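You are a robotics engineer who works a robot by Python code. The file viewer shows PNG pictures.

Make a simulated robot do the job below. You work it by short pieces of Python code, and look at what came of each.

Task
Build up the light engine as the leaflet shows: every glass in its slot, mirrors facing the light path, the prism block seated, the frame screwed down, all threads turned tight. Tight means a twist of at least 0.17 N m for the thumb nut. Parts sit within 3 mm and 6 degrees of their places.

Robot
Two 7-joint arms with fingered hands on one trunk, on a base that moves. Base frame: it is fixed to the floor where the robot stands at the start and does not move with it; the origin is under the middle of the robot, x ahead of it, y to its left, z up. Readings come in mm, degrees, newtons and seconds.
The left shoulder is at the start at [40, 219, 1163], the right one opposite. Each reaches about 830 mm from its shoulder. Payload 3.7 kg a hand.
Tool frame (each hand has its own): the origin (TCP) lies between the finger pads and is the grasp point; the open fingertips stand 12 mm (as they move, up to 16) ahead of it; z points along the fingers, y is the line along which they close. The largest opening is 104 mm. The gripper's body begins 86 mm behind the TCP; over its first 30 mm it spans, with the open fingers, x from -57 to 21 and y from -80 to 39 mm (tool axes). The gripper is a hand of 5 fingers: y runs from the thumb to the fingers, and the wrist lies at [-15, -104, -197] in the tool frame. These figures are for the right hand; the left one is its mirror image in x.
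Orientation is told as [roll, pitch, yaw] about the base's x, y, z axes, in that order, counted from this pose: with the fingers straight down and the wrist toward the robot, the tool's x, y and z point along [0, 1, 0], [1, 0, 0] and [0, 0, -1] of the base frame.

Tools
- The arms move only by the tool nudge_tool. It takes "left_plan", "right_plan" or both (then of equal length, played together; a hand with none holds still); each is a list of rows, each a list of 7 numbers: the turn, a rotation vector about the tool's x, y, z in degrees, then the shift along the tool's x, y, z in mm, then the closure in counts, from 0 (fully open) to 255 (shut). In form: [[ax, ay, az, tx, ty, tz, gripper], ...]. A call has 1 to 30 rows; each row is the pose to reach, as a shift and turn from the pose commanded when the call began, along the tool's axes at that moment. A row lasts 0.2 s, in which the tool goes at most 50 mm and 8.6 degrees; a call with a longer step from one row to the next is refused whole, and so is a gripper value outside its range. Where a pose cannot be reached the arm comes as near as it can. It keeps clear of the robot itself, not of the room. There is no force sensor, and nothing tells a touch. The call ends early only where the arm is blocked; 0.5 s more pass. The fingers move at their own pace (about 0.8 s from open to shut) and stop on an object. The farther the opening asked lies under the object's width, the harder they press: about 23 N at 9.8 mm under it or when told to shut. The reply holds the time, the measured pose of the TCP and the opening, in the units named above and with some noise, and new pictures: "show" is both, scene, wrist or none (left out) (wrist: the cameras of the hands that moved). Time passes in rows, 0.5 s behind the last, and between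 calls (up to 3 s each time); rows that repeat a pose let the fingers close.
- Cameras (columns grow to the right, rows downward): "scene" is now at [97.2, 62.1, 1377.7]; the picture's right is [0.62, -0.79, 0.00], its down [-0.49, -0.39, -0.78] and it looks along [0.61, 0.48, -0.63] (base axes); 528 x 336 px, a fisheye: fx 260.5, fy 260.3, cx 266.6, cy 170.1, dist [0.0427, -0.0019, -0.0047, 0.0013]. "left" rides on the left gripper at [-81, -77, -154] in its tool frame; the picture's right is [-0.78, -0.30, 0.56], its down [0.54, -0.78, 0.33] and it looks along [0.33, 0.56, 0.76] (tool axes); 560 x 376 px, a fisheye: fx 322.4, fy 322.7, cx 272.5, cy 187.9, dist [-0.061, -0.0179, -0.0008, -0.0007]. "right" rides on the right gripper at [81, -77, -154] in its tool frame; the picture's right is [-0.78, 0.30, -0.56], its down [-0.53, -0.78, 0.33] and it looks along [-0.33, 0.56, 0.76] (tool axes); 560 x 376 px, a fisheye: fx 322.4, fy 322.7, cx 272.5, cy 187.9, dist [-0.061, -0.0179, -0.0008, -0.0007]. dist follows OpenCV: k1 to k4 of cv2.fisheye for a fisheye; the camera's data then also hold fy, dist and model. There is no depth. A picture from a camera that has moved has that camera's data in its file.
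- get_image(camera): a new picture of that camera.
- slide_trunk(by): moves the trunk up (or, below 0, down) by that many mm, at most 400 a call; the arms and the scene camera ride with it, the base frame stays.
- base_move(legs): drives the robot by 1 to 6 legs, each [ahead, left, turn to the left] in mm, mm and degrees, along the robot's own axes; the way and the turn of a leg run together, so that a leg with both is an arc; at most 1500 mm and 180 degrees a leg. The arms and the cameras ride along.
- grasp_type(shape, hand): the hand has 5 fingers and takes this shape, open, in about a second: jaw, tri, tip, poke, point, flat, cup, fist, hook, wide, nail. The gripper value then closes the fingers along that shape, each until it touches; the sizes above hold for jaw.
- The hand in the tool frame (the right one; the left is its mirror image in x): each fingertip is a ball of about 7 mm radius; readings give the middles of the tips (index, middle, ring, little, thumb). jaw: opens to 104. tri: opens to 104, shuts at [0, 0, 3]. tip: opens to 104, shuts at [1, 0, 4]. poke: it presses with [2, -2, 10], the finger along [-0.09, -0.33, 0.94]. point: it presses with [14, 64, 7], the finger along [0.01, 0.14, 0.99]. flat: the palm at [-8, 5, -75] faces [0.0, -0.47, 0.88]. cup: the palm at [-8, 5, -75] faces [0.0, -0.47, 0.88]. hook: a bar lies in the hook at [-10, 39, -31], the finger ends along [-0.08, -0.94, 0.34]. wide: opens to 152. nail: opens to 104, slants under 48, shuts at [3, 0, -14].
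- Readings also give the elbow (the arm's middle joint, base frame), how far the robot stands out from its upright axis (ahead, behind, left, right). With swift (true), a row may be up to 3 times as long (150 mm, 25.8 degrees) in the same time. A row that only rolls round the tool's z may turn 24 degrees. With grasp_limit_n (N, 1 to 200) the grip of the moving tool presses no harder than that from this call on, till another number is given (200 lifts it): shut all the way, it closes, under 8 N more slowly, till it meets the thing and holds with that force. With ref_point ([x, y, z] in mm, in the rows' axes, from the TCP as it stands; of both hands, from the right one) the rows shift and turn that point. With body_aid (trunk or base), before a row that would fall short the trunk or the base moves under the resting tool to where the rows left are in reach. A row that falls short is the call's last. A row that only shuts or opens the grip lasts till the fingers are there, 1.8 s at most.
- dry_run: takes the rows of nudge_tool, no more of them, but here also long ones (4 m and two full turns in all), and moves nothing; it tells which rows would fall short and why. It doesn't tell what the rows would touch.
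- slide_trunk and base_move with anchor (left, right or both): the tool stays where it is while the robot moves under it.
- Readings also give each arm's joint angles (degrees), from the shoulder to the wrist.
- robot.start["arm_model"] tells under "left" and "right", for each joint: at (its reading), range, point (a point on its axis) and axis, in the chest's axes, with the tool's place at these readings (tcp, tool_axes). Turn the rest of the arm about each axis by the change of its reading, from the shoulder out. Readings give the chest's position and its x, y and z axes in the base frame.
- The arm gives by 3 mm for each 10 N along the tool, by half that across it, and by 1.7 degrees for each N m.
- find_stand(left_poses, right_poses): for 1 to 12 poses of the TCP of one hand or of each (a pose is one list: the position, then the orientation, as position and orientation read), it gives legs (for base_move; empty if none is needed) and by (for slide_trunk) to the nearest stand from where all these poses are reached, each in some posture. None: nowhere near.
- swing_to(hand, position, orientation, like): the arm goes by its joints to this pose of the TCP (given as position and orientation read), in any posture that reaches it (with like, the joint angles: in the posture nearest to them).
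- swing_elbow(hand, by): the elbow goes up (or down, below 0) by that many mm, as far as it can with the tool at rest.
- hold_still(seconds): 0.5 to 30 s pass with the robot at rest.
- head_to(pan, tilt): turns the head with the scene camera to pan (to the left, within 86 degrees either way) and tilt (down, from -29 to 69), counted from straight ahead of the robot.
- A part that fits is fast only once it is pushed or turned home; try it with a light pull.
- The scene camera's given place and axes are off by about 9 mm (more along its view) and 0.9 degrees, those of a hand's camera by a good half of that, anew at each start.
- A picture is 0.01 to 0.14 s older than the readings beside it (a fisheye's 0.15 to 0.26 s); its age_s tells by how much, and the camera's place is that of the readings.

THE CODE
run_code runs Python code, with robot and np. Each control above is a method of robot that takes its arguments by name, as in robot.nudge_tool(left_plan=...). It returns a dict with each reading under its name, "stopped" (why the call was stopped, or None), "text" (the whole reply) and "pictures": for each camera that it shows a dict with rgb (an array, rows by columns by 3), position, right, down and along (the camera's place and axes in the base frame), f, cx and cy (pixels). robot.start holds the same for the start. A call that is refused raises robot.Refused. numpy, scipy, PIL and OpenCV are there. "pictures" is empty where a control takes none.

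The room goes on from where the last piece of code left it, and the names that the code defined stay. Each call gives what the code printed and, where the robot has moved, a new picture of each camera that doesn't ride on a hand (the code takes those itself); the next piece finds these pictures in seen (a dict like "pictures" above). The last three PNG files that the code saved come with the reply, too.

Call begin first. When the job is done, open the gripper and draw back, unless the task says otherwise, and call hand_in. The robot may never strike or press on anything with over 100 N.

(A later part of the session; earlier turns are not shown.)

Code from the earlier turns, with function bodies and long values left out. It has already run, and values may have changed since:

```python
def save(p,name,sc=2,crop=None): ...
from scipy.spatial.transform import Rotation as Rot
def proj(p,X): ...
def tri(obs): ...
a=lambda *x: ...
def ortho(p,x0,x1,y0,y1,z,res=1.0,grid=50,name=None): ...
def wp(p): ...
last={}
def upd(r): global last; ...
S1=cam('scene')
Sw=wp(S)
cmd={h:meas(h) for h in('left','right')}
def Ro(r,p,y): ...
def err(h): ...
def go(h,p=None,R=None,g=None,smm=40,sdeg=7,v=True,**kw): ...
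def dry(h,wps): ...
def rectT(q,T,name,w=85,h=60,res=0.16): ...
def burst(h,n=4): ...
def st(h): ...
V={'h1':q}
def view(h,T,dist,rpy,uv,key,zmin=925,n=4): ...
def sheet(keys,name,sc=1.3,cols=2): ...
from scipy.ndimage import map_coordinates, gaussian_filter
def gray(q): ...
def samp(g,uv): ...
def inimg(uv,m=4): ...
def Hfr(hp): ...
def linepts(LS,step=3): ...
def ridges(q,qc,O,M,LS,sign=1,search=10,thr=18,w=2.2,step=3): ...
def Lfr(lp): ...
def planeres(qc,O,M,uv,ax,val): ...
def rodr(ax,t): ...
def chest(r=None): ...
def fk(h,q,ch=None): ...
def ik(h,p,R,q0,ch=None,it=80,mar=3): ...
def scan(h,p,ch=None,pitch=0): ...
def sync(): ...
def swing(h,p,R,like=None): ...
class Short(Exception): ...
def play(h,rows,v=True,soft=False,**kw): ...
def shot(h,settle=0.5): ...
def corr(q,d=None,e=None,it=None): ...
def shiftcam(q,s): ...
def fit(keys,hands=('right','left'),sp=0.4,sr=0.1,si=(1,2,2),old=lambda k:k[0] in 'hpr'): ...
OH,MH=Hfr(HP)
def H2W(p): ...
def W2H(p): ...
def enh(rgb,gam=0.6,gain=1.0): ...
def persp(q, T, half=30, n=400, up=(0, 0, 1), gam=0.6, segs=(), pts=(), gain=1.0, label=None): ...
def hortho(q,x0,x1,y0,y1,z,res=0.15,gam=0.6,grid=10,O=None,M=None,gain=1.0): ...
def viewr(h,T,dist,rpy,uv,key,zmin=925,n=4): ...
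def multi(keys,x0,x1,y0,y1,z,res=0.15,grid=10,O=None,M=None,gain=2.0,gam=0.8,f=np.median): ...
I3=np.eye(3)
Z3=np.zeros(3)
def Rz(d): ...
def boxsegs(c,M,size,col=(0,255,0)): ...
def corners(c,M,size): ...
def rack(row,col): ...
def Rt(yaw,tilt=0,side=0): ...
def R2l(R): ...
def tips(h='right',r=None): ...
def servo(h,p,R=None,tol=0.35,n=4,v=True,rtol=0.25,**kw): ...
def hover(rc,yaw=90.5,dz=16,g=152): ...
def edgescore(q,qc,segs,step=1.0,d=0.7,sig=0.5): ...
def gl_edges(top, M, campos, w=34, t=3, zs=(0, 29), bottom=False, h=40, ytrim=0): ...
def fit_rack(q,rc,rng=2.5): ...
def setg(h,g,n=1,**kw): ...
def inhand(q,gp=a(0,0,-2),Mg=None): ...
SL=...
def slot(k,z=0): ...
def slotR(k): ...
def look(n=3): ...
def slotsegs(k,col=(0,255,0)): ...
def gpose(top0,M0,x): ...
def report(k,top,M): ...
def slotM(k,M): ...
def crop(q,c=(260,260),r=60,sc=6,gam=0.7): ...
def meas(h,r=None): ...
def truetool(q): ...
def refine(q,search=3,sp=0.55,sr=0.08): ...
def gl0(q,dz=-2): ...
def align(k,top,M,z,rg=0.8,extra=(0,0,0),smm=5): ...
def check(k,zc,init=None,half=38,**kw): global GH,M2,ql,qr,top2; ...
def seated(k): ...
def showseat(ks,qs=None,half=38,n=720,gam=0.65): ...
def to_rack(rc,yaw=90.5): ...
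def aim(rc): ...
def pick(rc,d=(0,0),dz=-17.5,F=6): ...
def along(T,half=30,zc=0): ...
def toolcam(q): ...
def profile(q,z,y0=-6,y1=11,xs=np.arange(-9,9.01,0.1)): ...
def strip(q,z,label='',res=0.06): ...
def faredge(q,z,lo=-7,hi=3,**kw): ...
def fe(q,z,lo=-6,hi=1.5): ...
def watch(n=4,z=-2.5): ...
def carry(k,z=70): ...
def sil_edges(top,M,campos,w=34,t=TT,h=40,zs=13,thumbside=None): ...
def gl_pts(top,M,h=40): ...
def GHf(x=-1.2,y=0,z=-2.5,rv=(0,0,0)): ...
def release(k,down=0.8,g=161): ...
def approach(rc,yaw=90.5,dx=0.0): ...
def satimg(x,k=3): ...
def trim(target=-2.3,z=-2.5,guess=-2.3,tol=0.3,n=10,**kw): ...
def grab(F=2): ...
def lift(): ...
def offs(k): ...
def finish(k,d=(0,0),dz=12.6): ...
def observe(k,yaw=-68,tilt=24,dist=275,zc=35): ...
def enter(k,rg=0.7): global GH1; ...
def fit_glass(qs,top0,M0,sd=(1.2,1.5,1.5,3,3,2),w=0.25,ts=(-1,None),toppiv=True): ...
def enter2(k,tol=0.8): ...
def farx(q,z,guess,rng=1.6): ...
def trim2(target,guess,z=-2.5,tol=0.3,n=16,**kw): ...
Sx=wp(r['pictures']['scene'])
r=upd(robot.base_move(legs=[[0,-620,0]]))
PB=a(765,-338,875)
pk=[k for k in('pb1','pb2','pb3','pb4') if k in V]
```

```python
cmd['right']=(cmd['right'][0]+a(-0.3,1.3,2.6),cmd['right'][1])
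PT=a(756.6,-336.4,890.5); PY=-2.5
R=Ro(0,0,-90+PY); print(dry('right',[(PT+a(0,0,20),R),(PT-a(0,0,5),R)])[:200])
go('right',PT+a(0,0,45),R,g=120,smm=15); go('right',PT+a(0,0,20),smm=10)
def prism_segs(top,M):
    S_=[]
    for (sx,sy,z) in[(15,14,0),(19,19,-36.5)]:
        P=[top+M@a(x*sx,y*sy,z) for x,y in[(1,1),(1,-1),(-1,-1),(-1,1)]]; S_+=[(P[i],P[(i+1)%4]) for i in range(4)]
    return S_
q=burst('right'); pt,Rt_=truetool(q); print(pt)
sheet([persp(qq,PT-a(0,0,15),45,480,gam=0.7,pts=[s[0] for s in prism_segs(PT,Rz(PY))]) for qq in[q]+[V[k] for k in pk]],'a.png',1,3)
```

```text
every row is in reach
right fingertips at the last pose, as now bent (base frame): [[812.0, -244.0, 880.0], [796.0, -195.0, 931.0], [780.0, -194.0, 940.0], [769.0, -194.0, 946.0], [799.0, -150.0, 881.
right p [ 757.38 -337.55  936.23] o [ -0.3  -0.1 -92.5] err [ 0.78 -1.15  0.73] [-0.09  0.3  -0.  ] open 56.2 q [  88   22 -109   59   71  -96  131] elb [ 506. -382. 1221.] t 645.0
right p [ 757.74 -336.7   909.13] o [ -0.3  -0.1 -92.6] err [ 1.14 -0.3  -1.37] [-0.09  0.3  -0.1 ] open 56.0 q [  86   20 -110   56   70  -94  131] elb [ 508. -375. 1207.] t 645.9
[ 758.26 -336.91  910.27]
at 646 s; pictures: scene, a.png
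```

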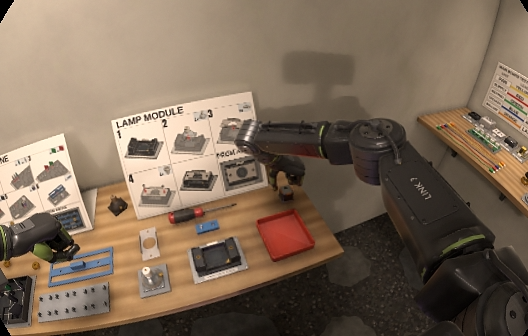

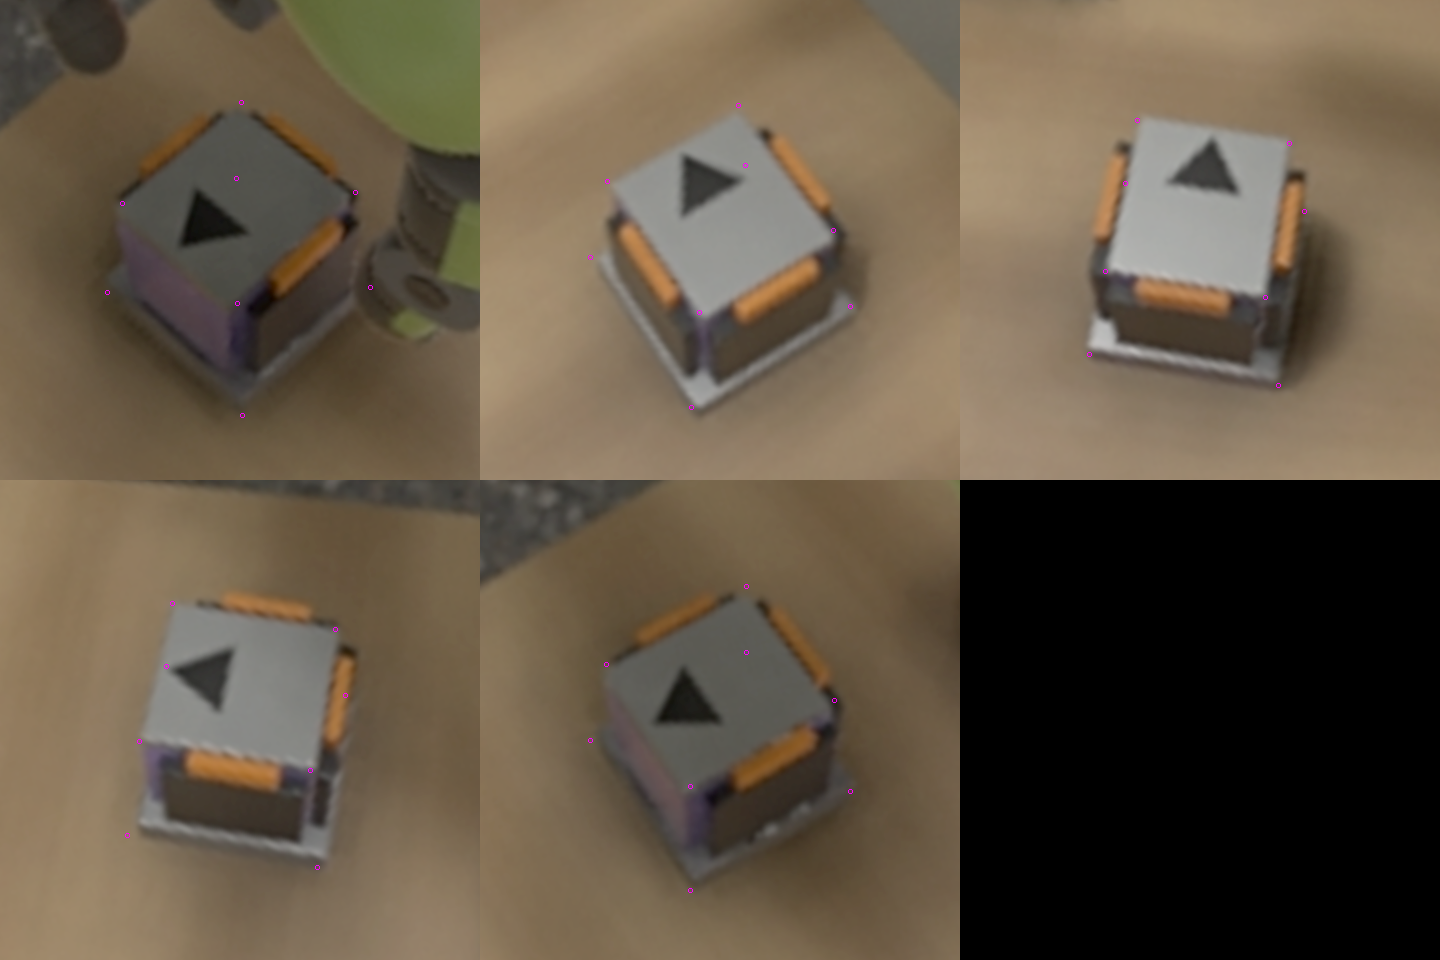

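```python
go('right',PT+a(-0.8,0.3,-4.5),smm=5)
setg('right',255,2,grasp_limit_n=7); upd(robot.hold_still(seconds=0.5)); qa=burst('right')
go('right',cmd['right'][0]+a(0,0,12),smm=3); qb=burst('right'); print(last['right_opening'],qb['ft'][[0,4]])
upd(robot.hold_still(seconds=2)); qc_=burst('right')
sheet([crop(x,(265,255),75,4,0.8) for x in(qa,qb,qc_)],'a.png',0.8,3)
```

```text
right p [ 757.72 -336.8   886.13] o [ -0.4   0.  -92.5] err [ 1.92 -0.7   0.13] [0.02 0.4  0.  ] open 56.0 q [  84   19 -113   54   71  -91  132] elb [ 508. -368. 1194.] t 647.9
open 31.8 [ 0.8 21.9  4.3] [  0.1 -23.5   3. ] [ 1.74 -0.56 -0.07]
right p [ 756.24 -336.53  897.33] o [ -0.3   0.  -92.5] err [ 0.44 -0.43 -0.67] [0.01 0.3  0.  ] open 31.2 q [  85   20 -112   55   71  -92  132] elb [ 509. -368. 1203.] t 651.7
31.2 [[ -0.2  21.6   4.1]
 [  0.1 -23.5   3. ]]
at 655 s; pictures: scene, a.png
```

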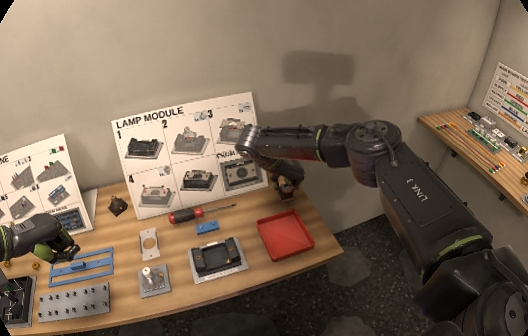

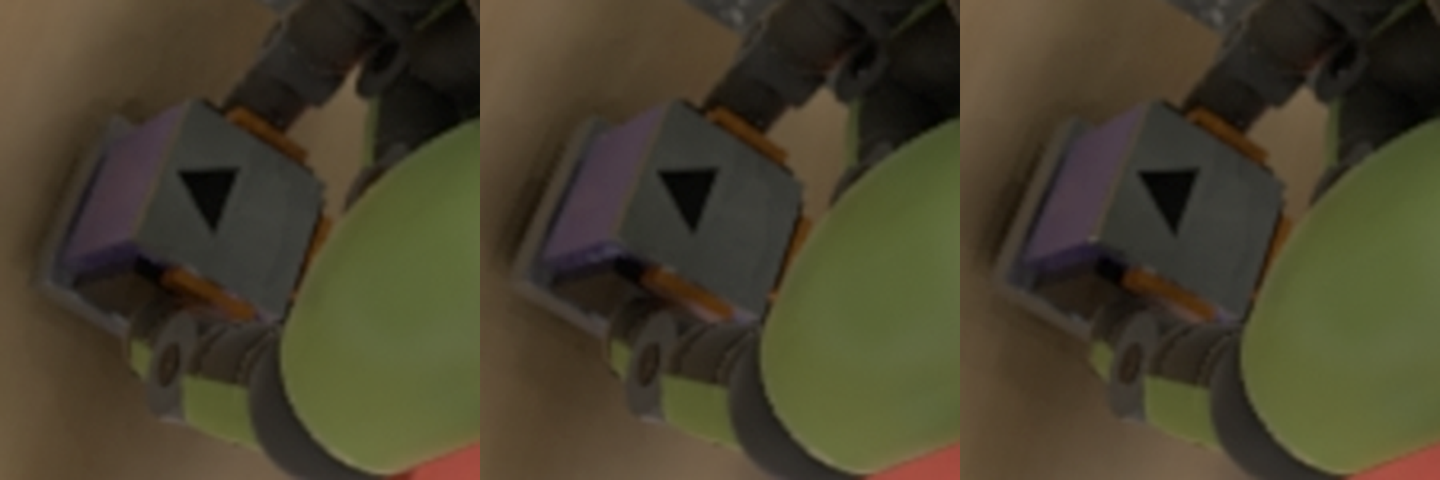

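```python
def arrow(q):
    g=gray(q)[210:255,205:255]; g=gaussian_filter(g,0.5); 
    sub=gray(q)[218:242,231:253]; m=np.clip(np.median(sub[sub>np.percentile(sub,55)])-sub-6,0,None); yy,xx=np.mgrid[218:242,231:253]
    return a((m*xx).sum()/m.sum(),(m*yy).sum()/m.sum())
print(arrow(qa),arrow(qb),arrow(qc_))
setg('right',255,1,grasp_limit_n=11); qd=burst('right'); upd(robot.hold_still(seconds=4)); qe=burst('right'); print(arrow(qd),arrow(qe))
sheet([crop(x,(255,245),45,6,0.8) for x in(qc_,qe)],'a.png',1,2)
```

```text
[248.54 234.25] [248.15 233.69] [248.32 233.72]
open 31.2 [-0.2 21.6  4.1] [ -0.8 -24.    3.3] [ 0.52 -0.55 -0.97]
[248.26 233.03] [248.09 233.19]
at 660 s; pictures: scene, a.png
```

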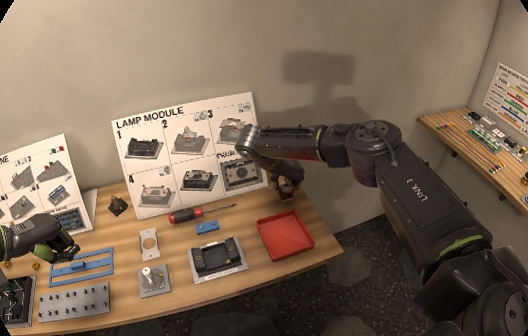

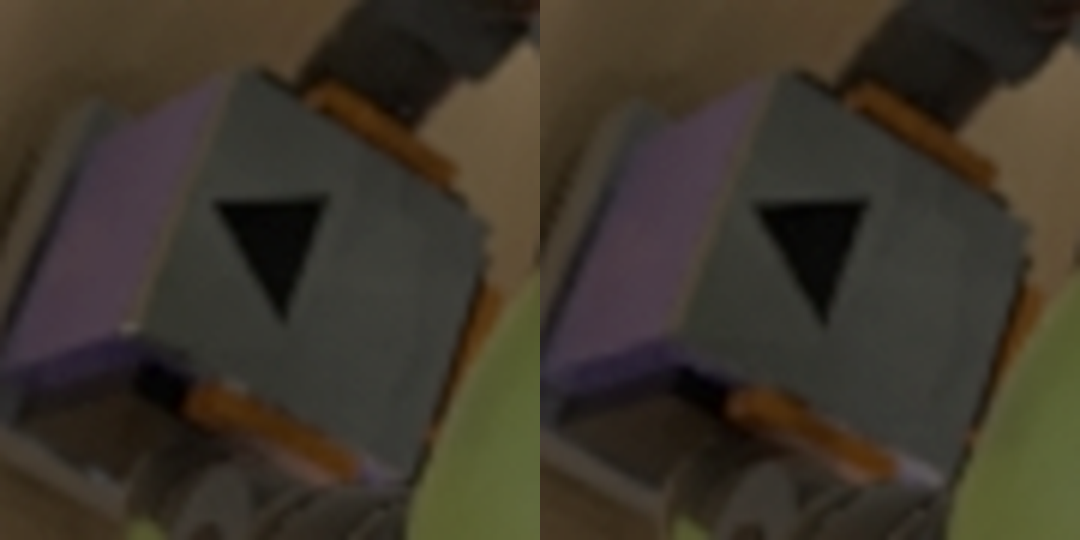

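```python
go('right',a(740,-336,1000),smm=20,v=False)
go('right',a(620,-300,1030),Ro(0,0,0),smm=25,sdeg=6)
print(arrow(burst('right',2)))
r=upd(robot.base_move(legs=[[0,615,0.1]])); print(r['stopped'],r['robot x, y, heading']); sync(); print(chest()[0]); st('right'); st('left')
upd(robot.head_to(pan=0,tilt=45))
q=burst('right',2); print(arrow(q),last['right_opening']); save(q,'a.png',2)
```

```text
right p [ 620.97 -300.   1030.33] o [ 0.3 -0.1 -0.2] err [ 0.97 -0.    0.33] [ 0.3 -0.1 -0.2] open 30.4 q [ 108   64 -113  126   57  -64   72] elb [ 354. -561. 1278.] t 665.6
[247.46 236.42]
None [67.3, 571.5, 10.1]
[ 170.08  552.21 1236.2 ]
right p [ 621.68  313.27 1029.03] o [ 0.3 -0.1 -0.1] err [0. 0. 0.] [0. 0. 0.] open 30.3 q [ 108   64 -113  126   57  -64   72] elb [ 357.   56. 1277.] t 670.2
left p [ 601.43  814.6  1041.98] o [ -0.2 -10.  -44.9] err [0. 0. 0.] [0. 0. 0.] open 95.9 q [ 68  83 -70 120  95 -43 -12] elb [ 265. 1080. 1223.] t 670.2
[247.61 232.51] 30.3
at 672 s; pictures: scene, a.png
```

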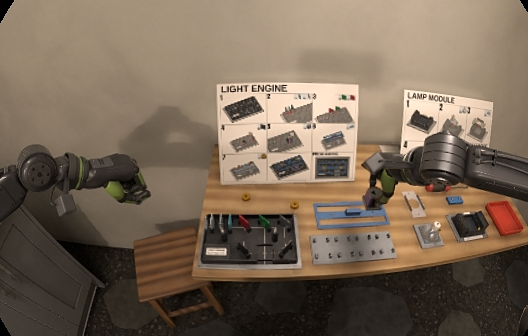

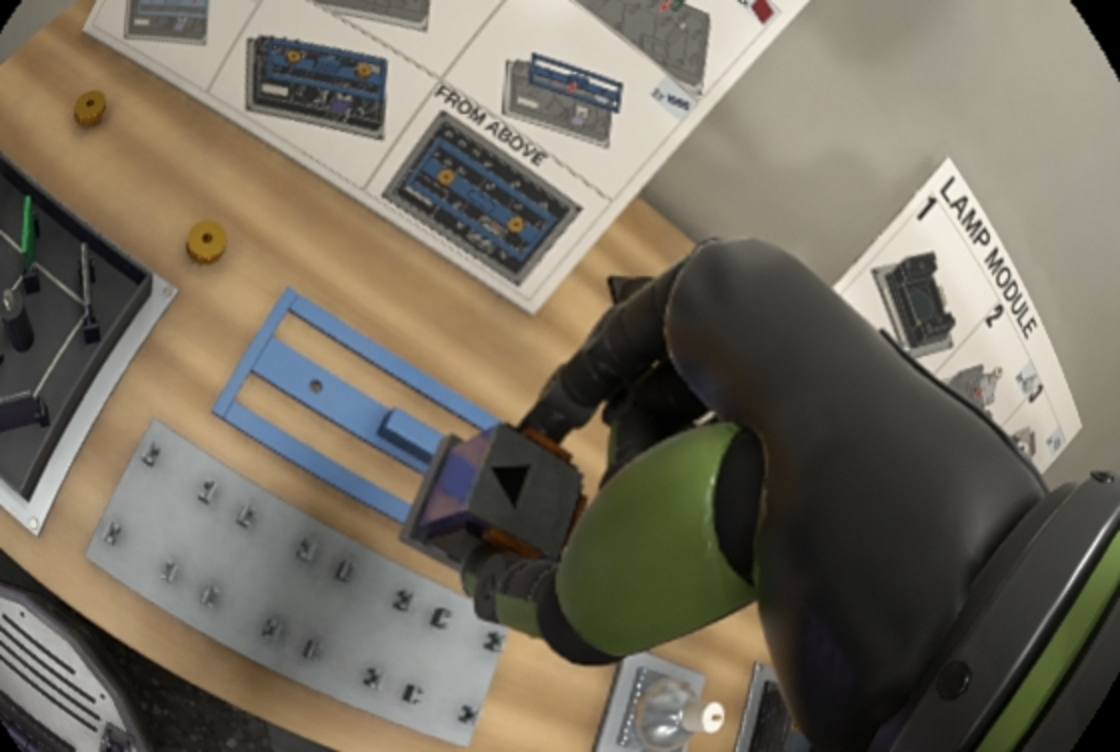

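```python
SL['P']=(0,0,90)
observe('P',yaw=-45,tilt=22,dist=295,zc=30)
go('right',a(590,470,1000),Ro(0,0,60),smm=25,sdeg=6,v=False)
go('right',slot('P',120),slotR('P'),smm=20,sdeg=6)
go('right',slot('P',85),smm=8)
qr,ql=look(); pt,Rt_=truetool(qr); print(W2H(pt),W2H(cmd['right'][0]))
# prism frame: x = arrow direction = tool x
def PH(x=0,y=0,z=-4.5,rv=(0,0,0)): return (a(x,y,z),np.diag([1,-1,-1.])@Rot.from_rotvec(rv,degrees=True).as_matrix())
def prism_pts(top,M): return [top+M@a(x*sx,y*sy,z) for (sx,sy,z) in[(15,14,0),(19,19,-34.5),(19,19,-38)] for x,y in[(1,1),(1,-1),(-1,-1),(-1,1)]]
def seatsegs(z=7,h=20):
    P=[H2W([x*h,y*h,z]) for x,y in[(1,1),(1,-1),(-1,-1),(-1,1)]]; return [(P[i],P[(i+1)%4]) for i in range(4)]
g_=PH(0,-1); top2,M2=pt+Rt_@g_[0],Rt_@g_[1]
sheet([persp(qq,slot('P',55),55,720,gam=0.6,pts=prism_pts(top2,M2),segs=seatsegs()) for qq in(qr,ql)],'a.png',1,2)
```

```text
[565.   676.44 963.88] [ 0.55 -0.52 -0.65]
left p [564.62 674.41 968.08] o [  0.1 -22.  -45. ] err [-0.37 -2.03  4.2 ] [ 0.07 -0.07  0.04] open 95.9 q [ 45  69 -70 134  30 -31  39] elb [ 308. 1058. 1150.] t 673.4
right p [580.44 554.99 977.43] o [ 0.3 -0.3 90.4] err [ 1.2   0.61 -0.39] [ 0.3   0.3  -0.12] open 30.4 q [  94   31 -106  104  107  -41  -28] elb [ 488.  184. 1248.] t 679.1
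right p [580.06 554.04 942.33] o [ 0.3 -0.3 90.4] err [ 0.82 -0.34 -0.49] [ 0.3   0.3  -0.12] open 30.3 q [  90   30 -107  102  104  -38  -29] elb [ 488.  187. 1226.] t 680.6
R (array([ 0.15, -0.02,  0.28,  0.03,  0.03, -0.04]), array([14, 30, 26, 10,  0]), 0) 
L (array([ 0.06,  0.01, -0.83, -0.01, -0.04,  0.02]), array([26, 34,  8, 38, 19]), 43)
[ 0.61 -0.15 84.33] [ 0.  0. 85.]
at 682 s; pictures: scene, a.png
```

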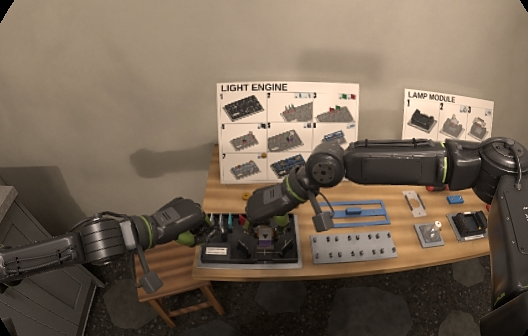

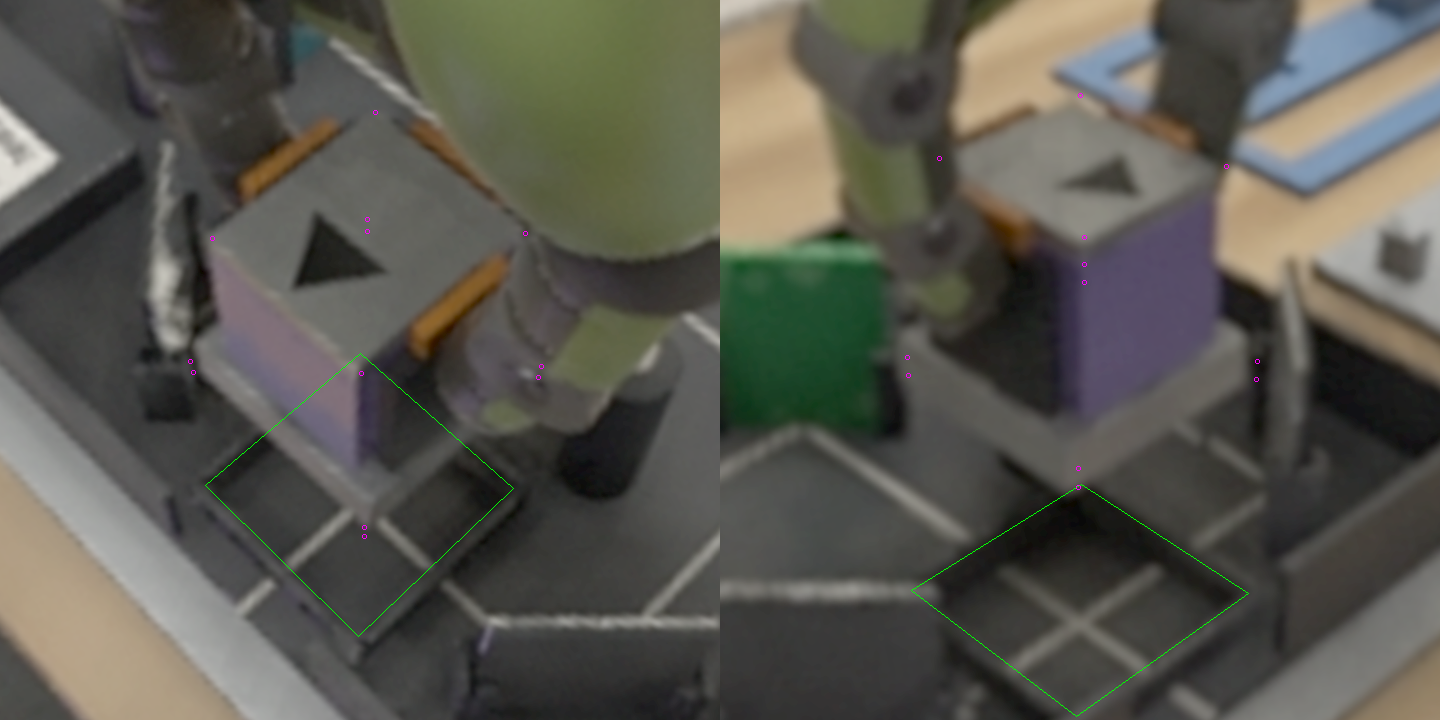

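```python
def ppix(q,T,half,n,uv):
    qc=corr(q); z=T-qc['position']; z/=np.linalg.norm(z); x=np.cross(z,(0,0,1)); x/=np.linalg.norm(x); y=np.cross(z,x)
    X=T+(uv[0]+.5-n/2)*2*half/n*x+(uv[1]+.5-n/2)*2*half/n*y
    return qc,proj(qc,X)
T=slot('P',55)
for nme,u1,u2 in[('base top -x+y',(196,345),(360,440)),('base bot -x+y',(199,368),(358,483)),('base top -x-y',(370,495),(525,333)),('base bot -x-y',(370,519),(525,373)),('top -x+y',(212,240),(365,240)),('top -x-y',(362,372),(502,168))]:
    X,e=tri([ppix(qr,T,55,720,u1),ppix(ql,T,55,720,u2)]); print(nme,W2H(X),e)
def pr_edges(top,M,campos,b,zt,zb):
    c=(campos-top)@M; sx,sy=np.sign(c[0]),np.sign(c[1]); P=lambda x,y,z: top+M@a(x,y,z)
    return [(P(sx*b,-b,zb),P(sx*b,b,zb)),(P(-b*.2,sy*b,zb) if sx>0 else P(-b,sy*b,zb),P(b,sy*b,zb)),(P(sx*b,-sy*b,zb),P(sx*b,-sy*b,zt)),
            (P(15,-14,0),P(15,14,0)),(P(15,-sy*14,-1),P(15,-sy*14,-26)),(P(15,-14,zt),P(15,14,zt))]
```

```text
base top -x+y [-17.59  17.27  58.96] [0.43 0.32]
base bot -x+y [-17.65  17.7   51.38] [0.37 0.28]
base top -x-y [-16.41 -18.61  59.38] [0.69 0.45]
base bot -x-y [-16.67 -18.97  51.77] [0.59 0.39]
top -x+y [-14.37  12.88  88.61] [0.04 0.03]
top -x-y [-14.04 -14.77  88.42] [0.17 0.1 ]
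at 682 s; pictures: none, as the robot has not moved
```

```python
def prism_pts(top,M): return [top+M@a(x*sx,y*sy,z) for (sx,sy,z) in[(14.3,14,0),(18,18,-29.3),(18,18,-37)] for x,y in[(1,1),(1,-1),(-1,-1),(-1,1)]]
topW=H2W([0.5,-0.8,88.5]); MW=MH@Rz(181.2); PHh=(Rt_.T@(topW-pt),Rt_.T@MW); print(PHh[0])
go('right',cmd['right'][0]+a(-0.7,0.7,-41),Rz(-1.0)@cmd['right'][1],smm=4)
def pcheck(zc=25):
    global qr,ql,pt,Rt_
    qr,ql=look(); pt,Rt_=truetool(qr); top,M=pt+Rt_@PHh[0],Rt_@PHh[1]; print('bottom',W2H(top-M[:,2]*37),Rot.from_matrix(MH.T@M@Rz(180)).as_rotvec(degrees=True),last['right_fingertips'][0],last['right_fingertips'][4])
    sheet([persp(qq,slot('P',zc),45,720,gam=0.6,pts=prism_pts(top,M),segs=seatsegs()) for qq in(qr,ql)],'a.png',1,2)
pcheck()
```

```text
[ 0.13 -0.63 -4.17]
right p [578.85 554.06 902.33] o [ 0.1  0.  89.5] err [ 0.31 -1.03  0.51] [ 0.    0.1  -0.02] open 30.3 q [  87   29 -111  100  101  -34  -29] elb [ 497.  197. 1211.] t 684.2
R (array([ 0.46,  0.45, -0.37, -0.04,  0.04,  0.01]), array([ 5, 10, 23,  3, 11]), 0) 
L (array([ 0.64, -0.23, -0.79, -0.  ,  0.03, -0.03]), array([ 6, 39,  1, 10, 19]), 66)
bottom [-0.27 -0.08  8.56] [-0.38 -0.17  0.52] [-0.2, 21.6, 4.1] [-0.7, -23.2, 3.3]
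at 685 s; pictures: scene, a.png
```

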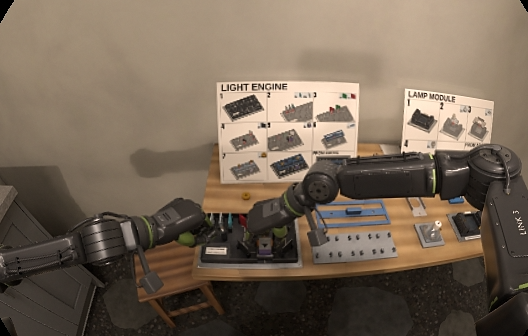

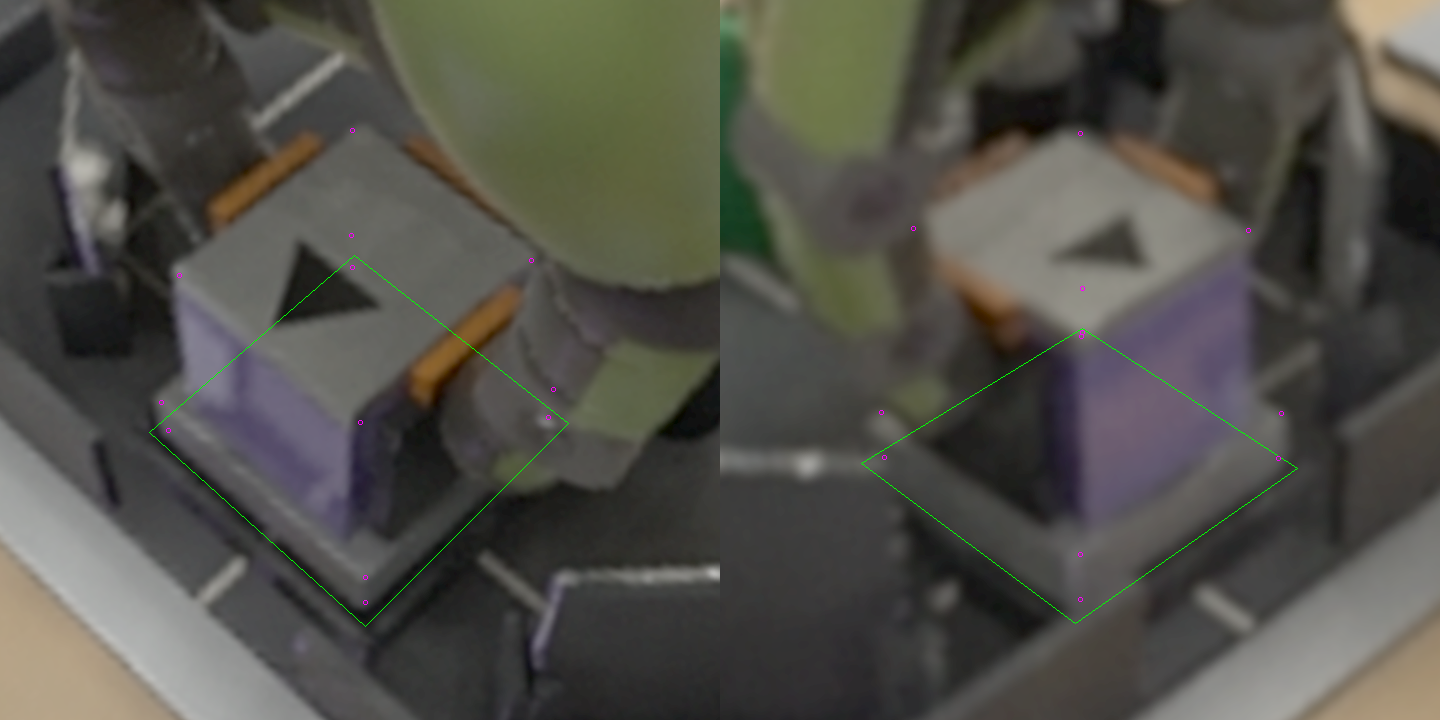

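```python
go('right',cmd['right'][0]+a(0.1,0,-9.5),smm=1.5); pcheck(20); print(arrow(qr)); save(np.hstack([crop(qr,(255,245),45,6,0.8),crop(qe,(255,245),45,6,0.8)]),'b.png',1)
```

```text
right p [578.62 556.74 893.43] o [ 0.1  0.  89.6] err [-0.02  1.66  1.11] [0.   0.1  0.08] open 30.3 q [  86   28 -111   99  101  -33  -30] elb [ 491.  197. 1204.] t 686.8
R (array([-0.69,  0.53, -0.21, -0.03, -0.06, -0.  ]), array([ 6, 12, 23,  4,  8]), 0) 
L (array([ 0.63, -0.16, -0.62,  0.01,  0.02, -0.01]), array([ 2, 33,  0,  8, 19]), 59)
bottom [-0.65  0.12  1.8 ] [-0.38 -0.04  0.5 ] [0.5, 21.7, 3.0] [-0.1, -24.7, 2.8]
[243.47 233.41]
at 688 s; pictures: scene, a.png, b.png
```

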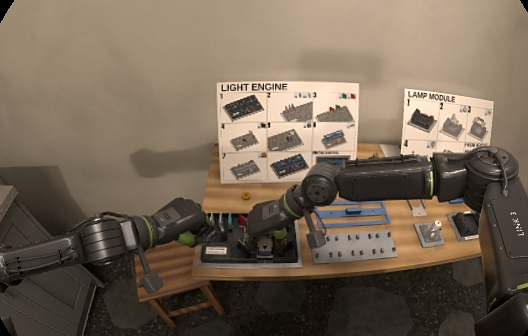

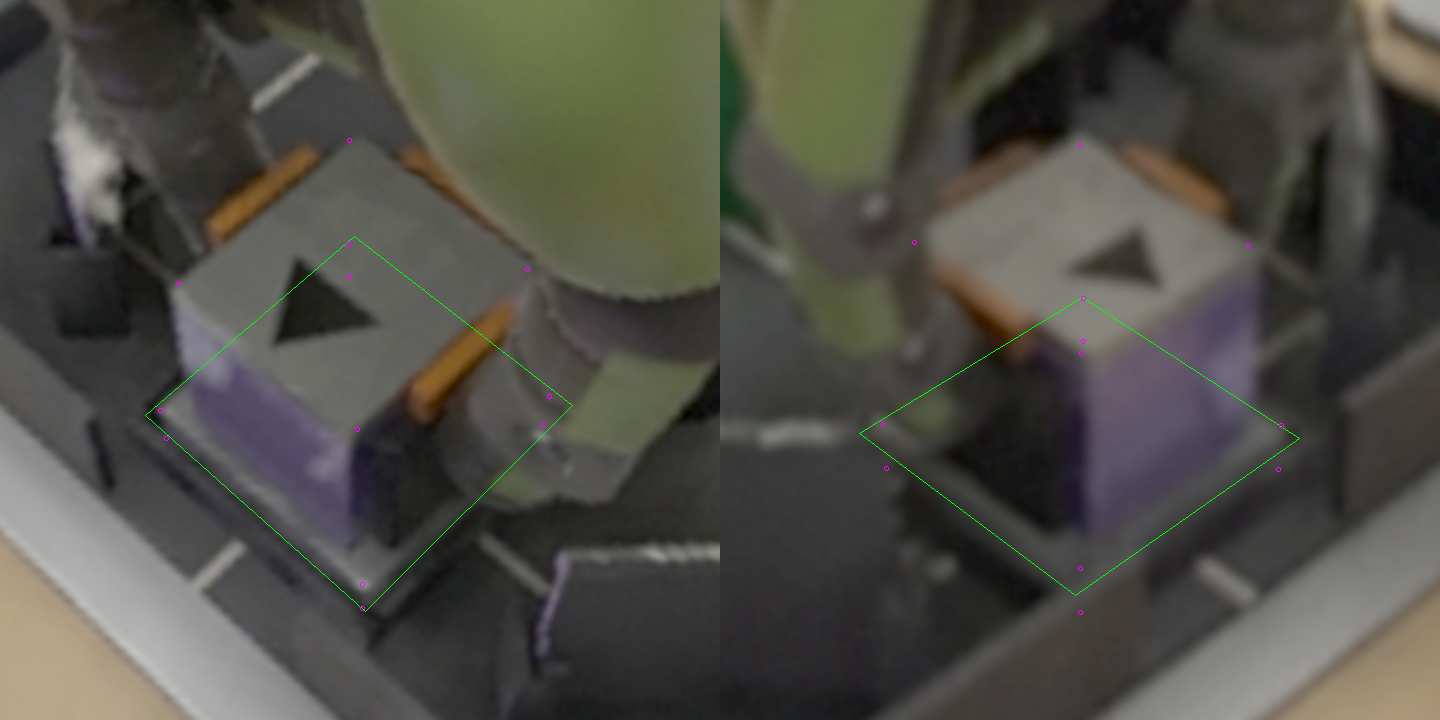

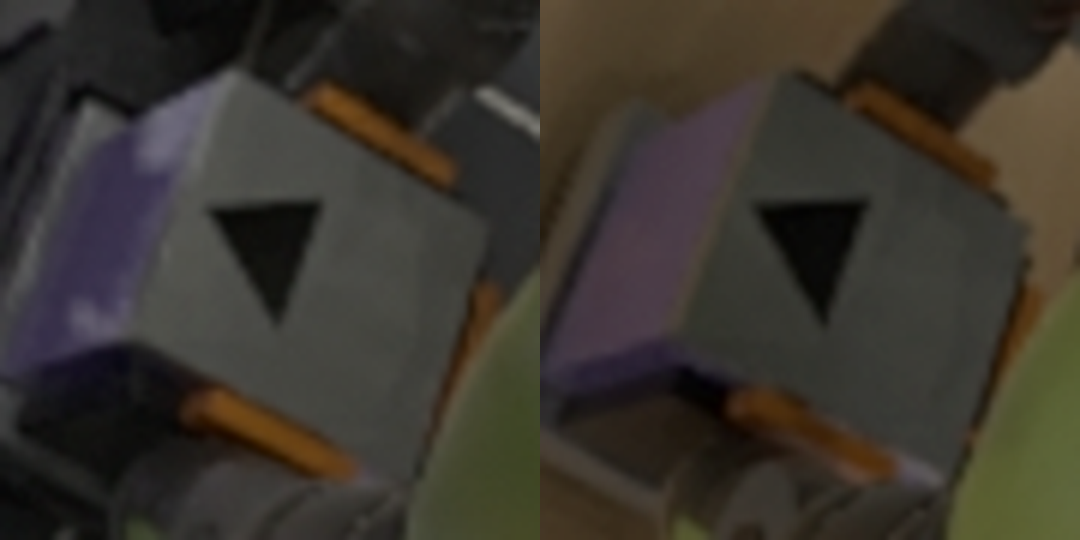

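```python
T=slot('P',20)
for nme,u1,u2 in[('-x+y',(175,290),(370,366)),('-x-y',(355,434),(540,255)),('+x+y',(355,140),(205,230))]:
    X,e=tri([ppix(qr,T,45,720,u1),ppix(ql,T,45,720,u2)]); print(nme,W2H(X),e)
sheet([hortho(qq,-25,25,-25,25,z,0.11,grid=5,gam=0.7) for qq in(qr,ql) for z in(36,38,40)],'a.png',1,3)
```

```text
-x+y [-15.96  14.22  37.67] [0.75 0.47]
-x-y [-15.86 -14.02  38.37] [1.2  0.66]
+x+y [13.07 13.13 40.22] [0.06 0.04]
at 688 s; pictures: a.png
```

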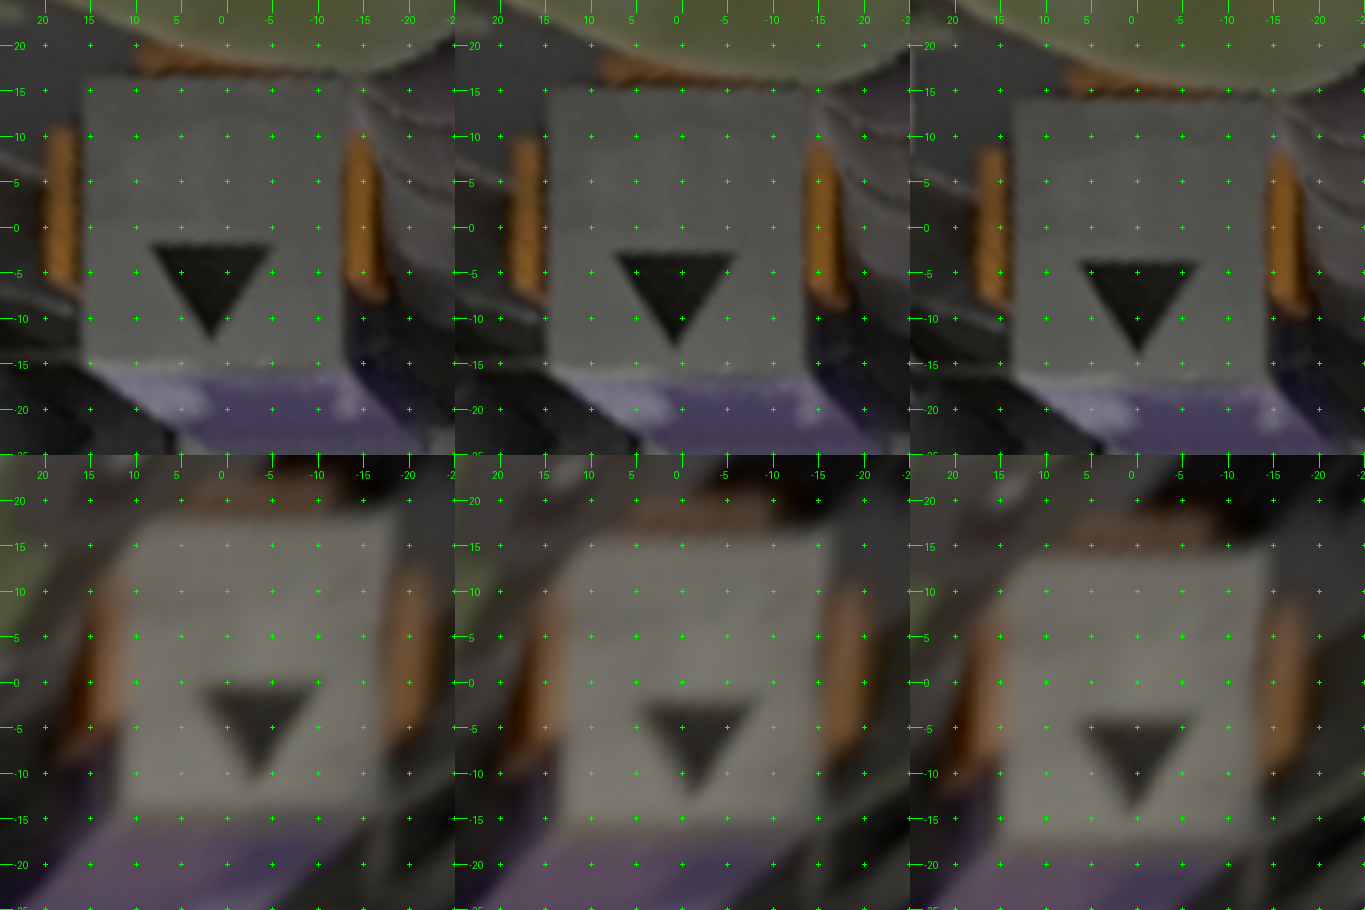

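```python
go('right',cmd['right'][0]+a(0.4,0,-3),smm=1); pcheck(20)
sheet([hortho(qq,-25,25,-25,25,z,0.11,grid=5,gam=0.7) for qq in(qr,ql) for z in(36,38,40)],'b.png',1,3)
```

```text
right p [579.19 555.42 892.13] o [ 0.  -0.1 89.8] err [0.15 0.33 2.81] [ 0.1  -0.    0.28] open 30.8 q [  86   28 -111   99  101  -33  -30] elb [ 492.  196. 1199.] t 688.9
R (array([-1.08,  0.32, -0.43, -0.03, -0.08,  0.02]), array([ 7, 12, 23,  3,  8]), 0) 
L (array([ 0.66, -0.12, -0.6 ,  0.01,  0.02, -0.  ]), array([ 1, 35,  0,  7, 18]), 60)
bottom [-0.26  0.39  0.51] [-0.27 -0.06  0.51] [-0.6, 20.6, 4.2] [-0.2, -24.1, 2.9]
at 690 s; pictures: scene, a.png, b.png
```

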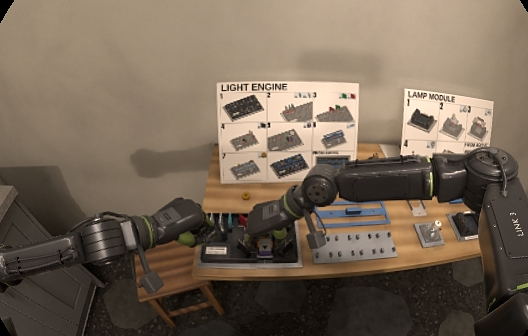

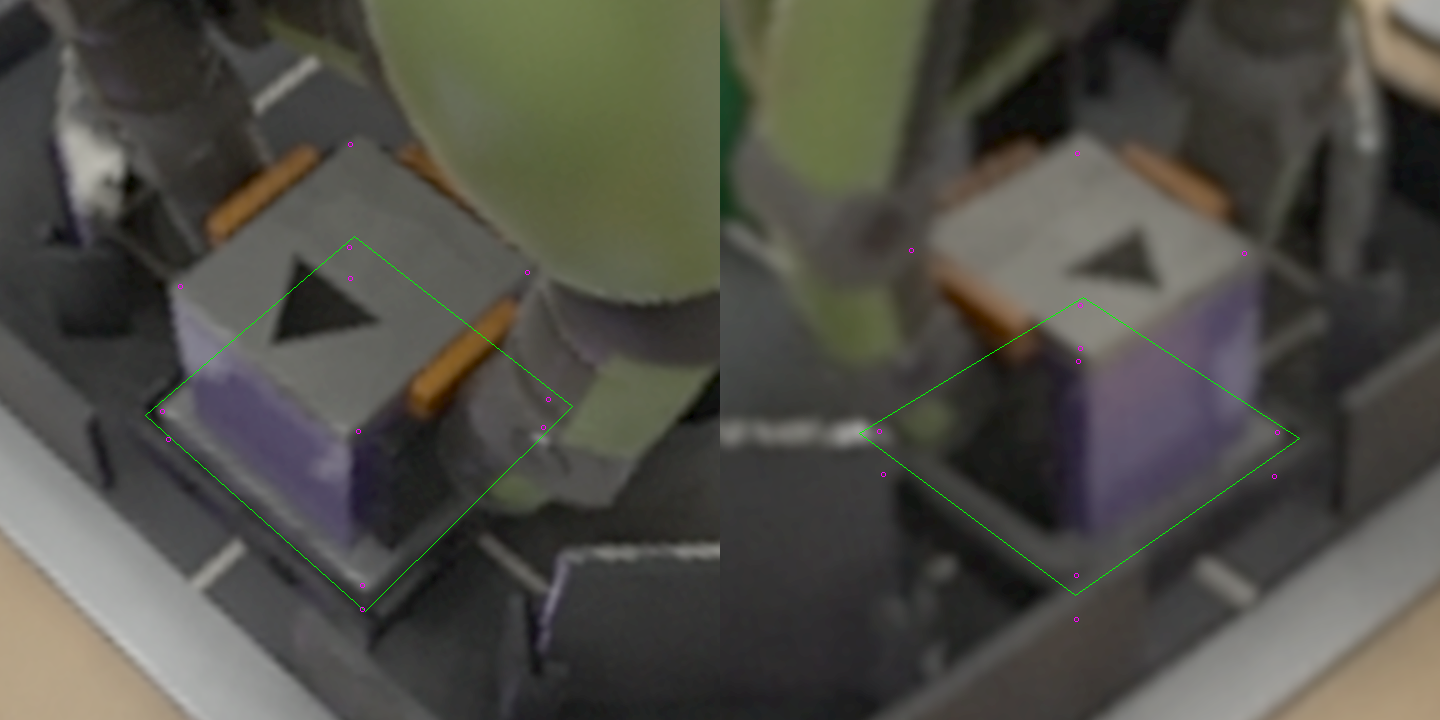

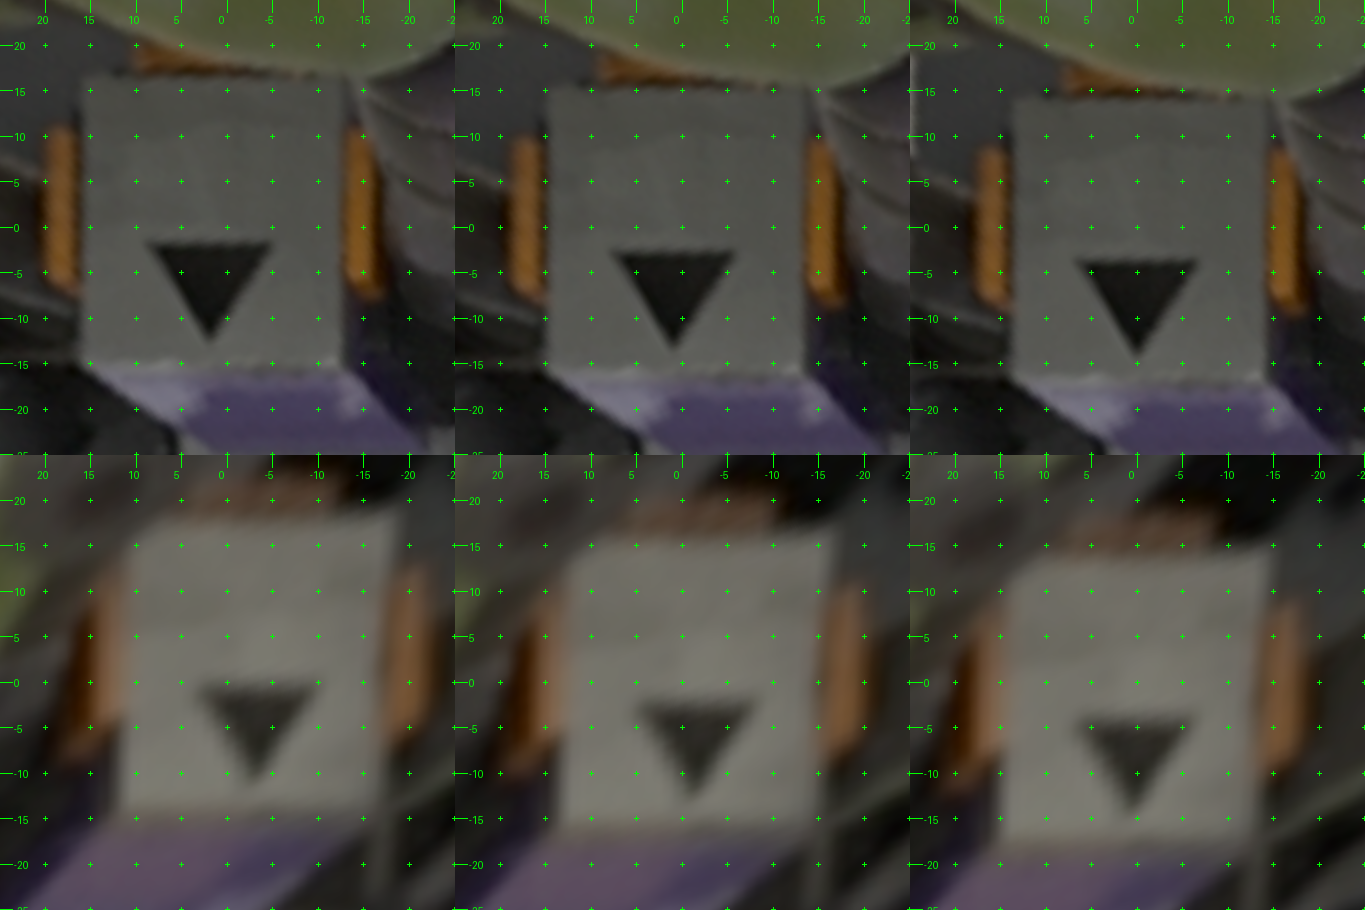

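```python
go('right',cmd['right'][0]+a(0,0,2.5),smm=1.5,v=False)
setg('right',160,1)
go('right',cmd['right'][0]+a(0,0,25),smm=4,v=False); go('right',cmd['right'][0]+a(0,0,35),smm=10)
qr,ql=look(); V['s1']=qr; V['s2']=ql
go('left',a(600,800,1030),Rt(-45,10))
viewr('right',slot('P',30),245,(0,0,125),(200,230),'s3',zmin=925)
viewr('right',slot('P',30),245,(0,0,45),(200,230),'s4',zmin=925)
viewr('right',slot('P',30),245,(0,0,-20),(200,230),'s5',zmin=925)
sk=[k for k in('s1','s2','s3','s4','s5') if k in V]
sheet([persp(V[k],slot('P',18),40,480,gam=0.55) for k in sk],'a.png',1,3)
sheet([multi(sk,-25,25,-25,25,z,0.11,grid=5,gain=1.5,f=np.mean) for z in(37,38,39,40,41,8)],'b.png',1,3)
```

```text
open 38.8 [-0.1 25.7  3.8] [ -0.1 -27.1   2.7] [0.49 0.48 0.21]
right p [580.51 554.27 952.63] o [ 0.   0.  89.5] err [ 1.47 -0.82  0.81] [ 0.   -0.   -0.02] open 38.8 q [  91   30 -108  103  103  -38  -27] elb [ 491.  190. 1235.] t 695.1
R (array([ 0.24,  0.6 , -0.21, -0.06,  0.06,  0.01]), array([ 9, 46, 26,  3, 29]), 0) 
L (array([ 0.32, -0.13,  0.41, -0.03,  0.11,  0.09]), array([ 8, 42,  3, 21, 19]), 41)
left p [ 598.62  800.68 1029.58] o [  0.2 -10.1 -44.9] err [-1.38  0.68 -0.42] [ 0.07 -0.21  0.13] open 95.9 q [ 68  81 -72 122  90 -41  -6] elb [ 274. 1079. 1215.] t 698.0
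right p [609.62 563.56 954.73] o [  0.3  -0.2 124.8] err [ 0.26  1.91 -0.36] [-0.01  0.36 -0.2 ] open 38.8 q [ 84  19 -96  76 123 -69 -76] elb [ 511.  248. 1201.] t 700.2
s3 (array([-0.92,  0.1 , -0.41,  0.01, -0.06,  0.02]), array([15, 25, 33, 26, 29]), 0)
right p [591.54 526.88 956.13] o [ 0.3  0.2 44.9] err [-0.09  0.9   1.04] [ 0.07  0.35 -0.1 ] open 38.8 q [  95   35 -112  118   53  -46   56] elb [ 477.  169. 1248.] t 703.8
s4 (array([ 0.02,  0.04, -0.22,  0.03,  0.03,  0.02]), array([22, 51, 15, 23, 33]), 97)
right p [559.83 532.48 956.63] o [  0.1  -0.2 -20. ] err [1.09 1.33 1.54] [ 0.03 -0.22  0.  ] open 38.8 q [  85   15 -103  120   48 -103  125] elb [ 516.  270. 1204.] t 706.7
s5 (array([-0.42, -0.38,  0.19,  0.02,  0.07,  0.04]), array([16, 60, 25, 24, 28]), 87)
at 707 s; pictures: scene, a.png, b.png
```

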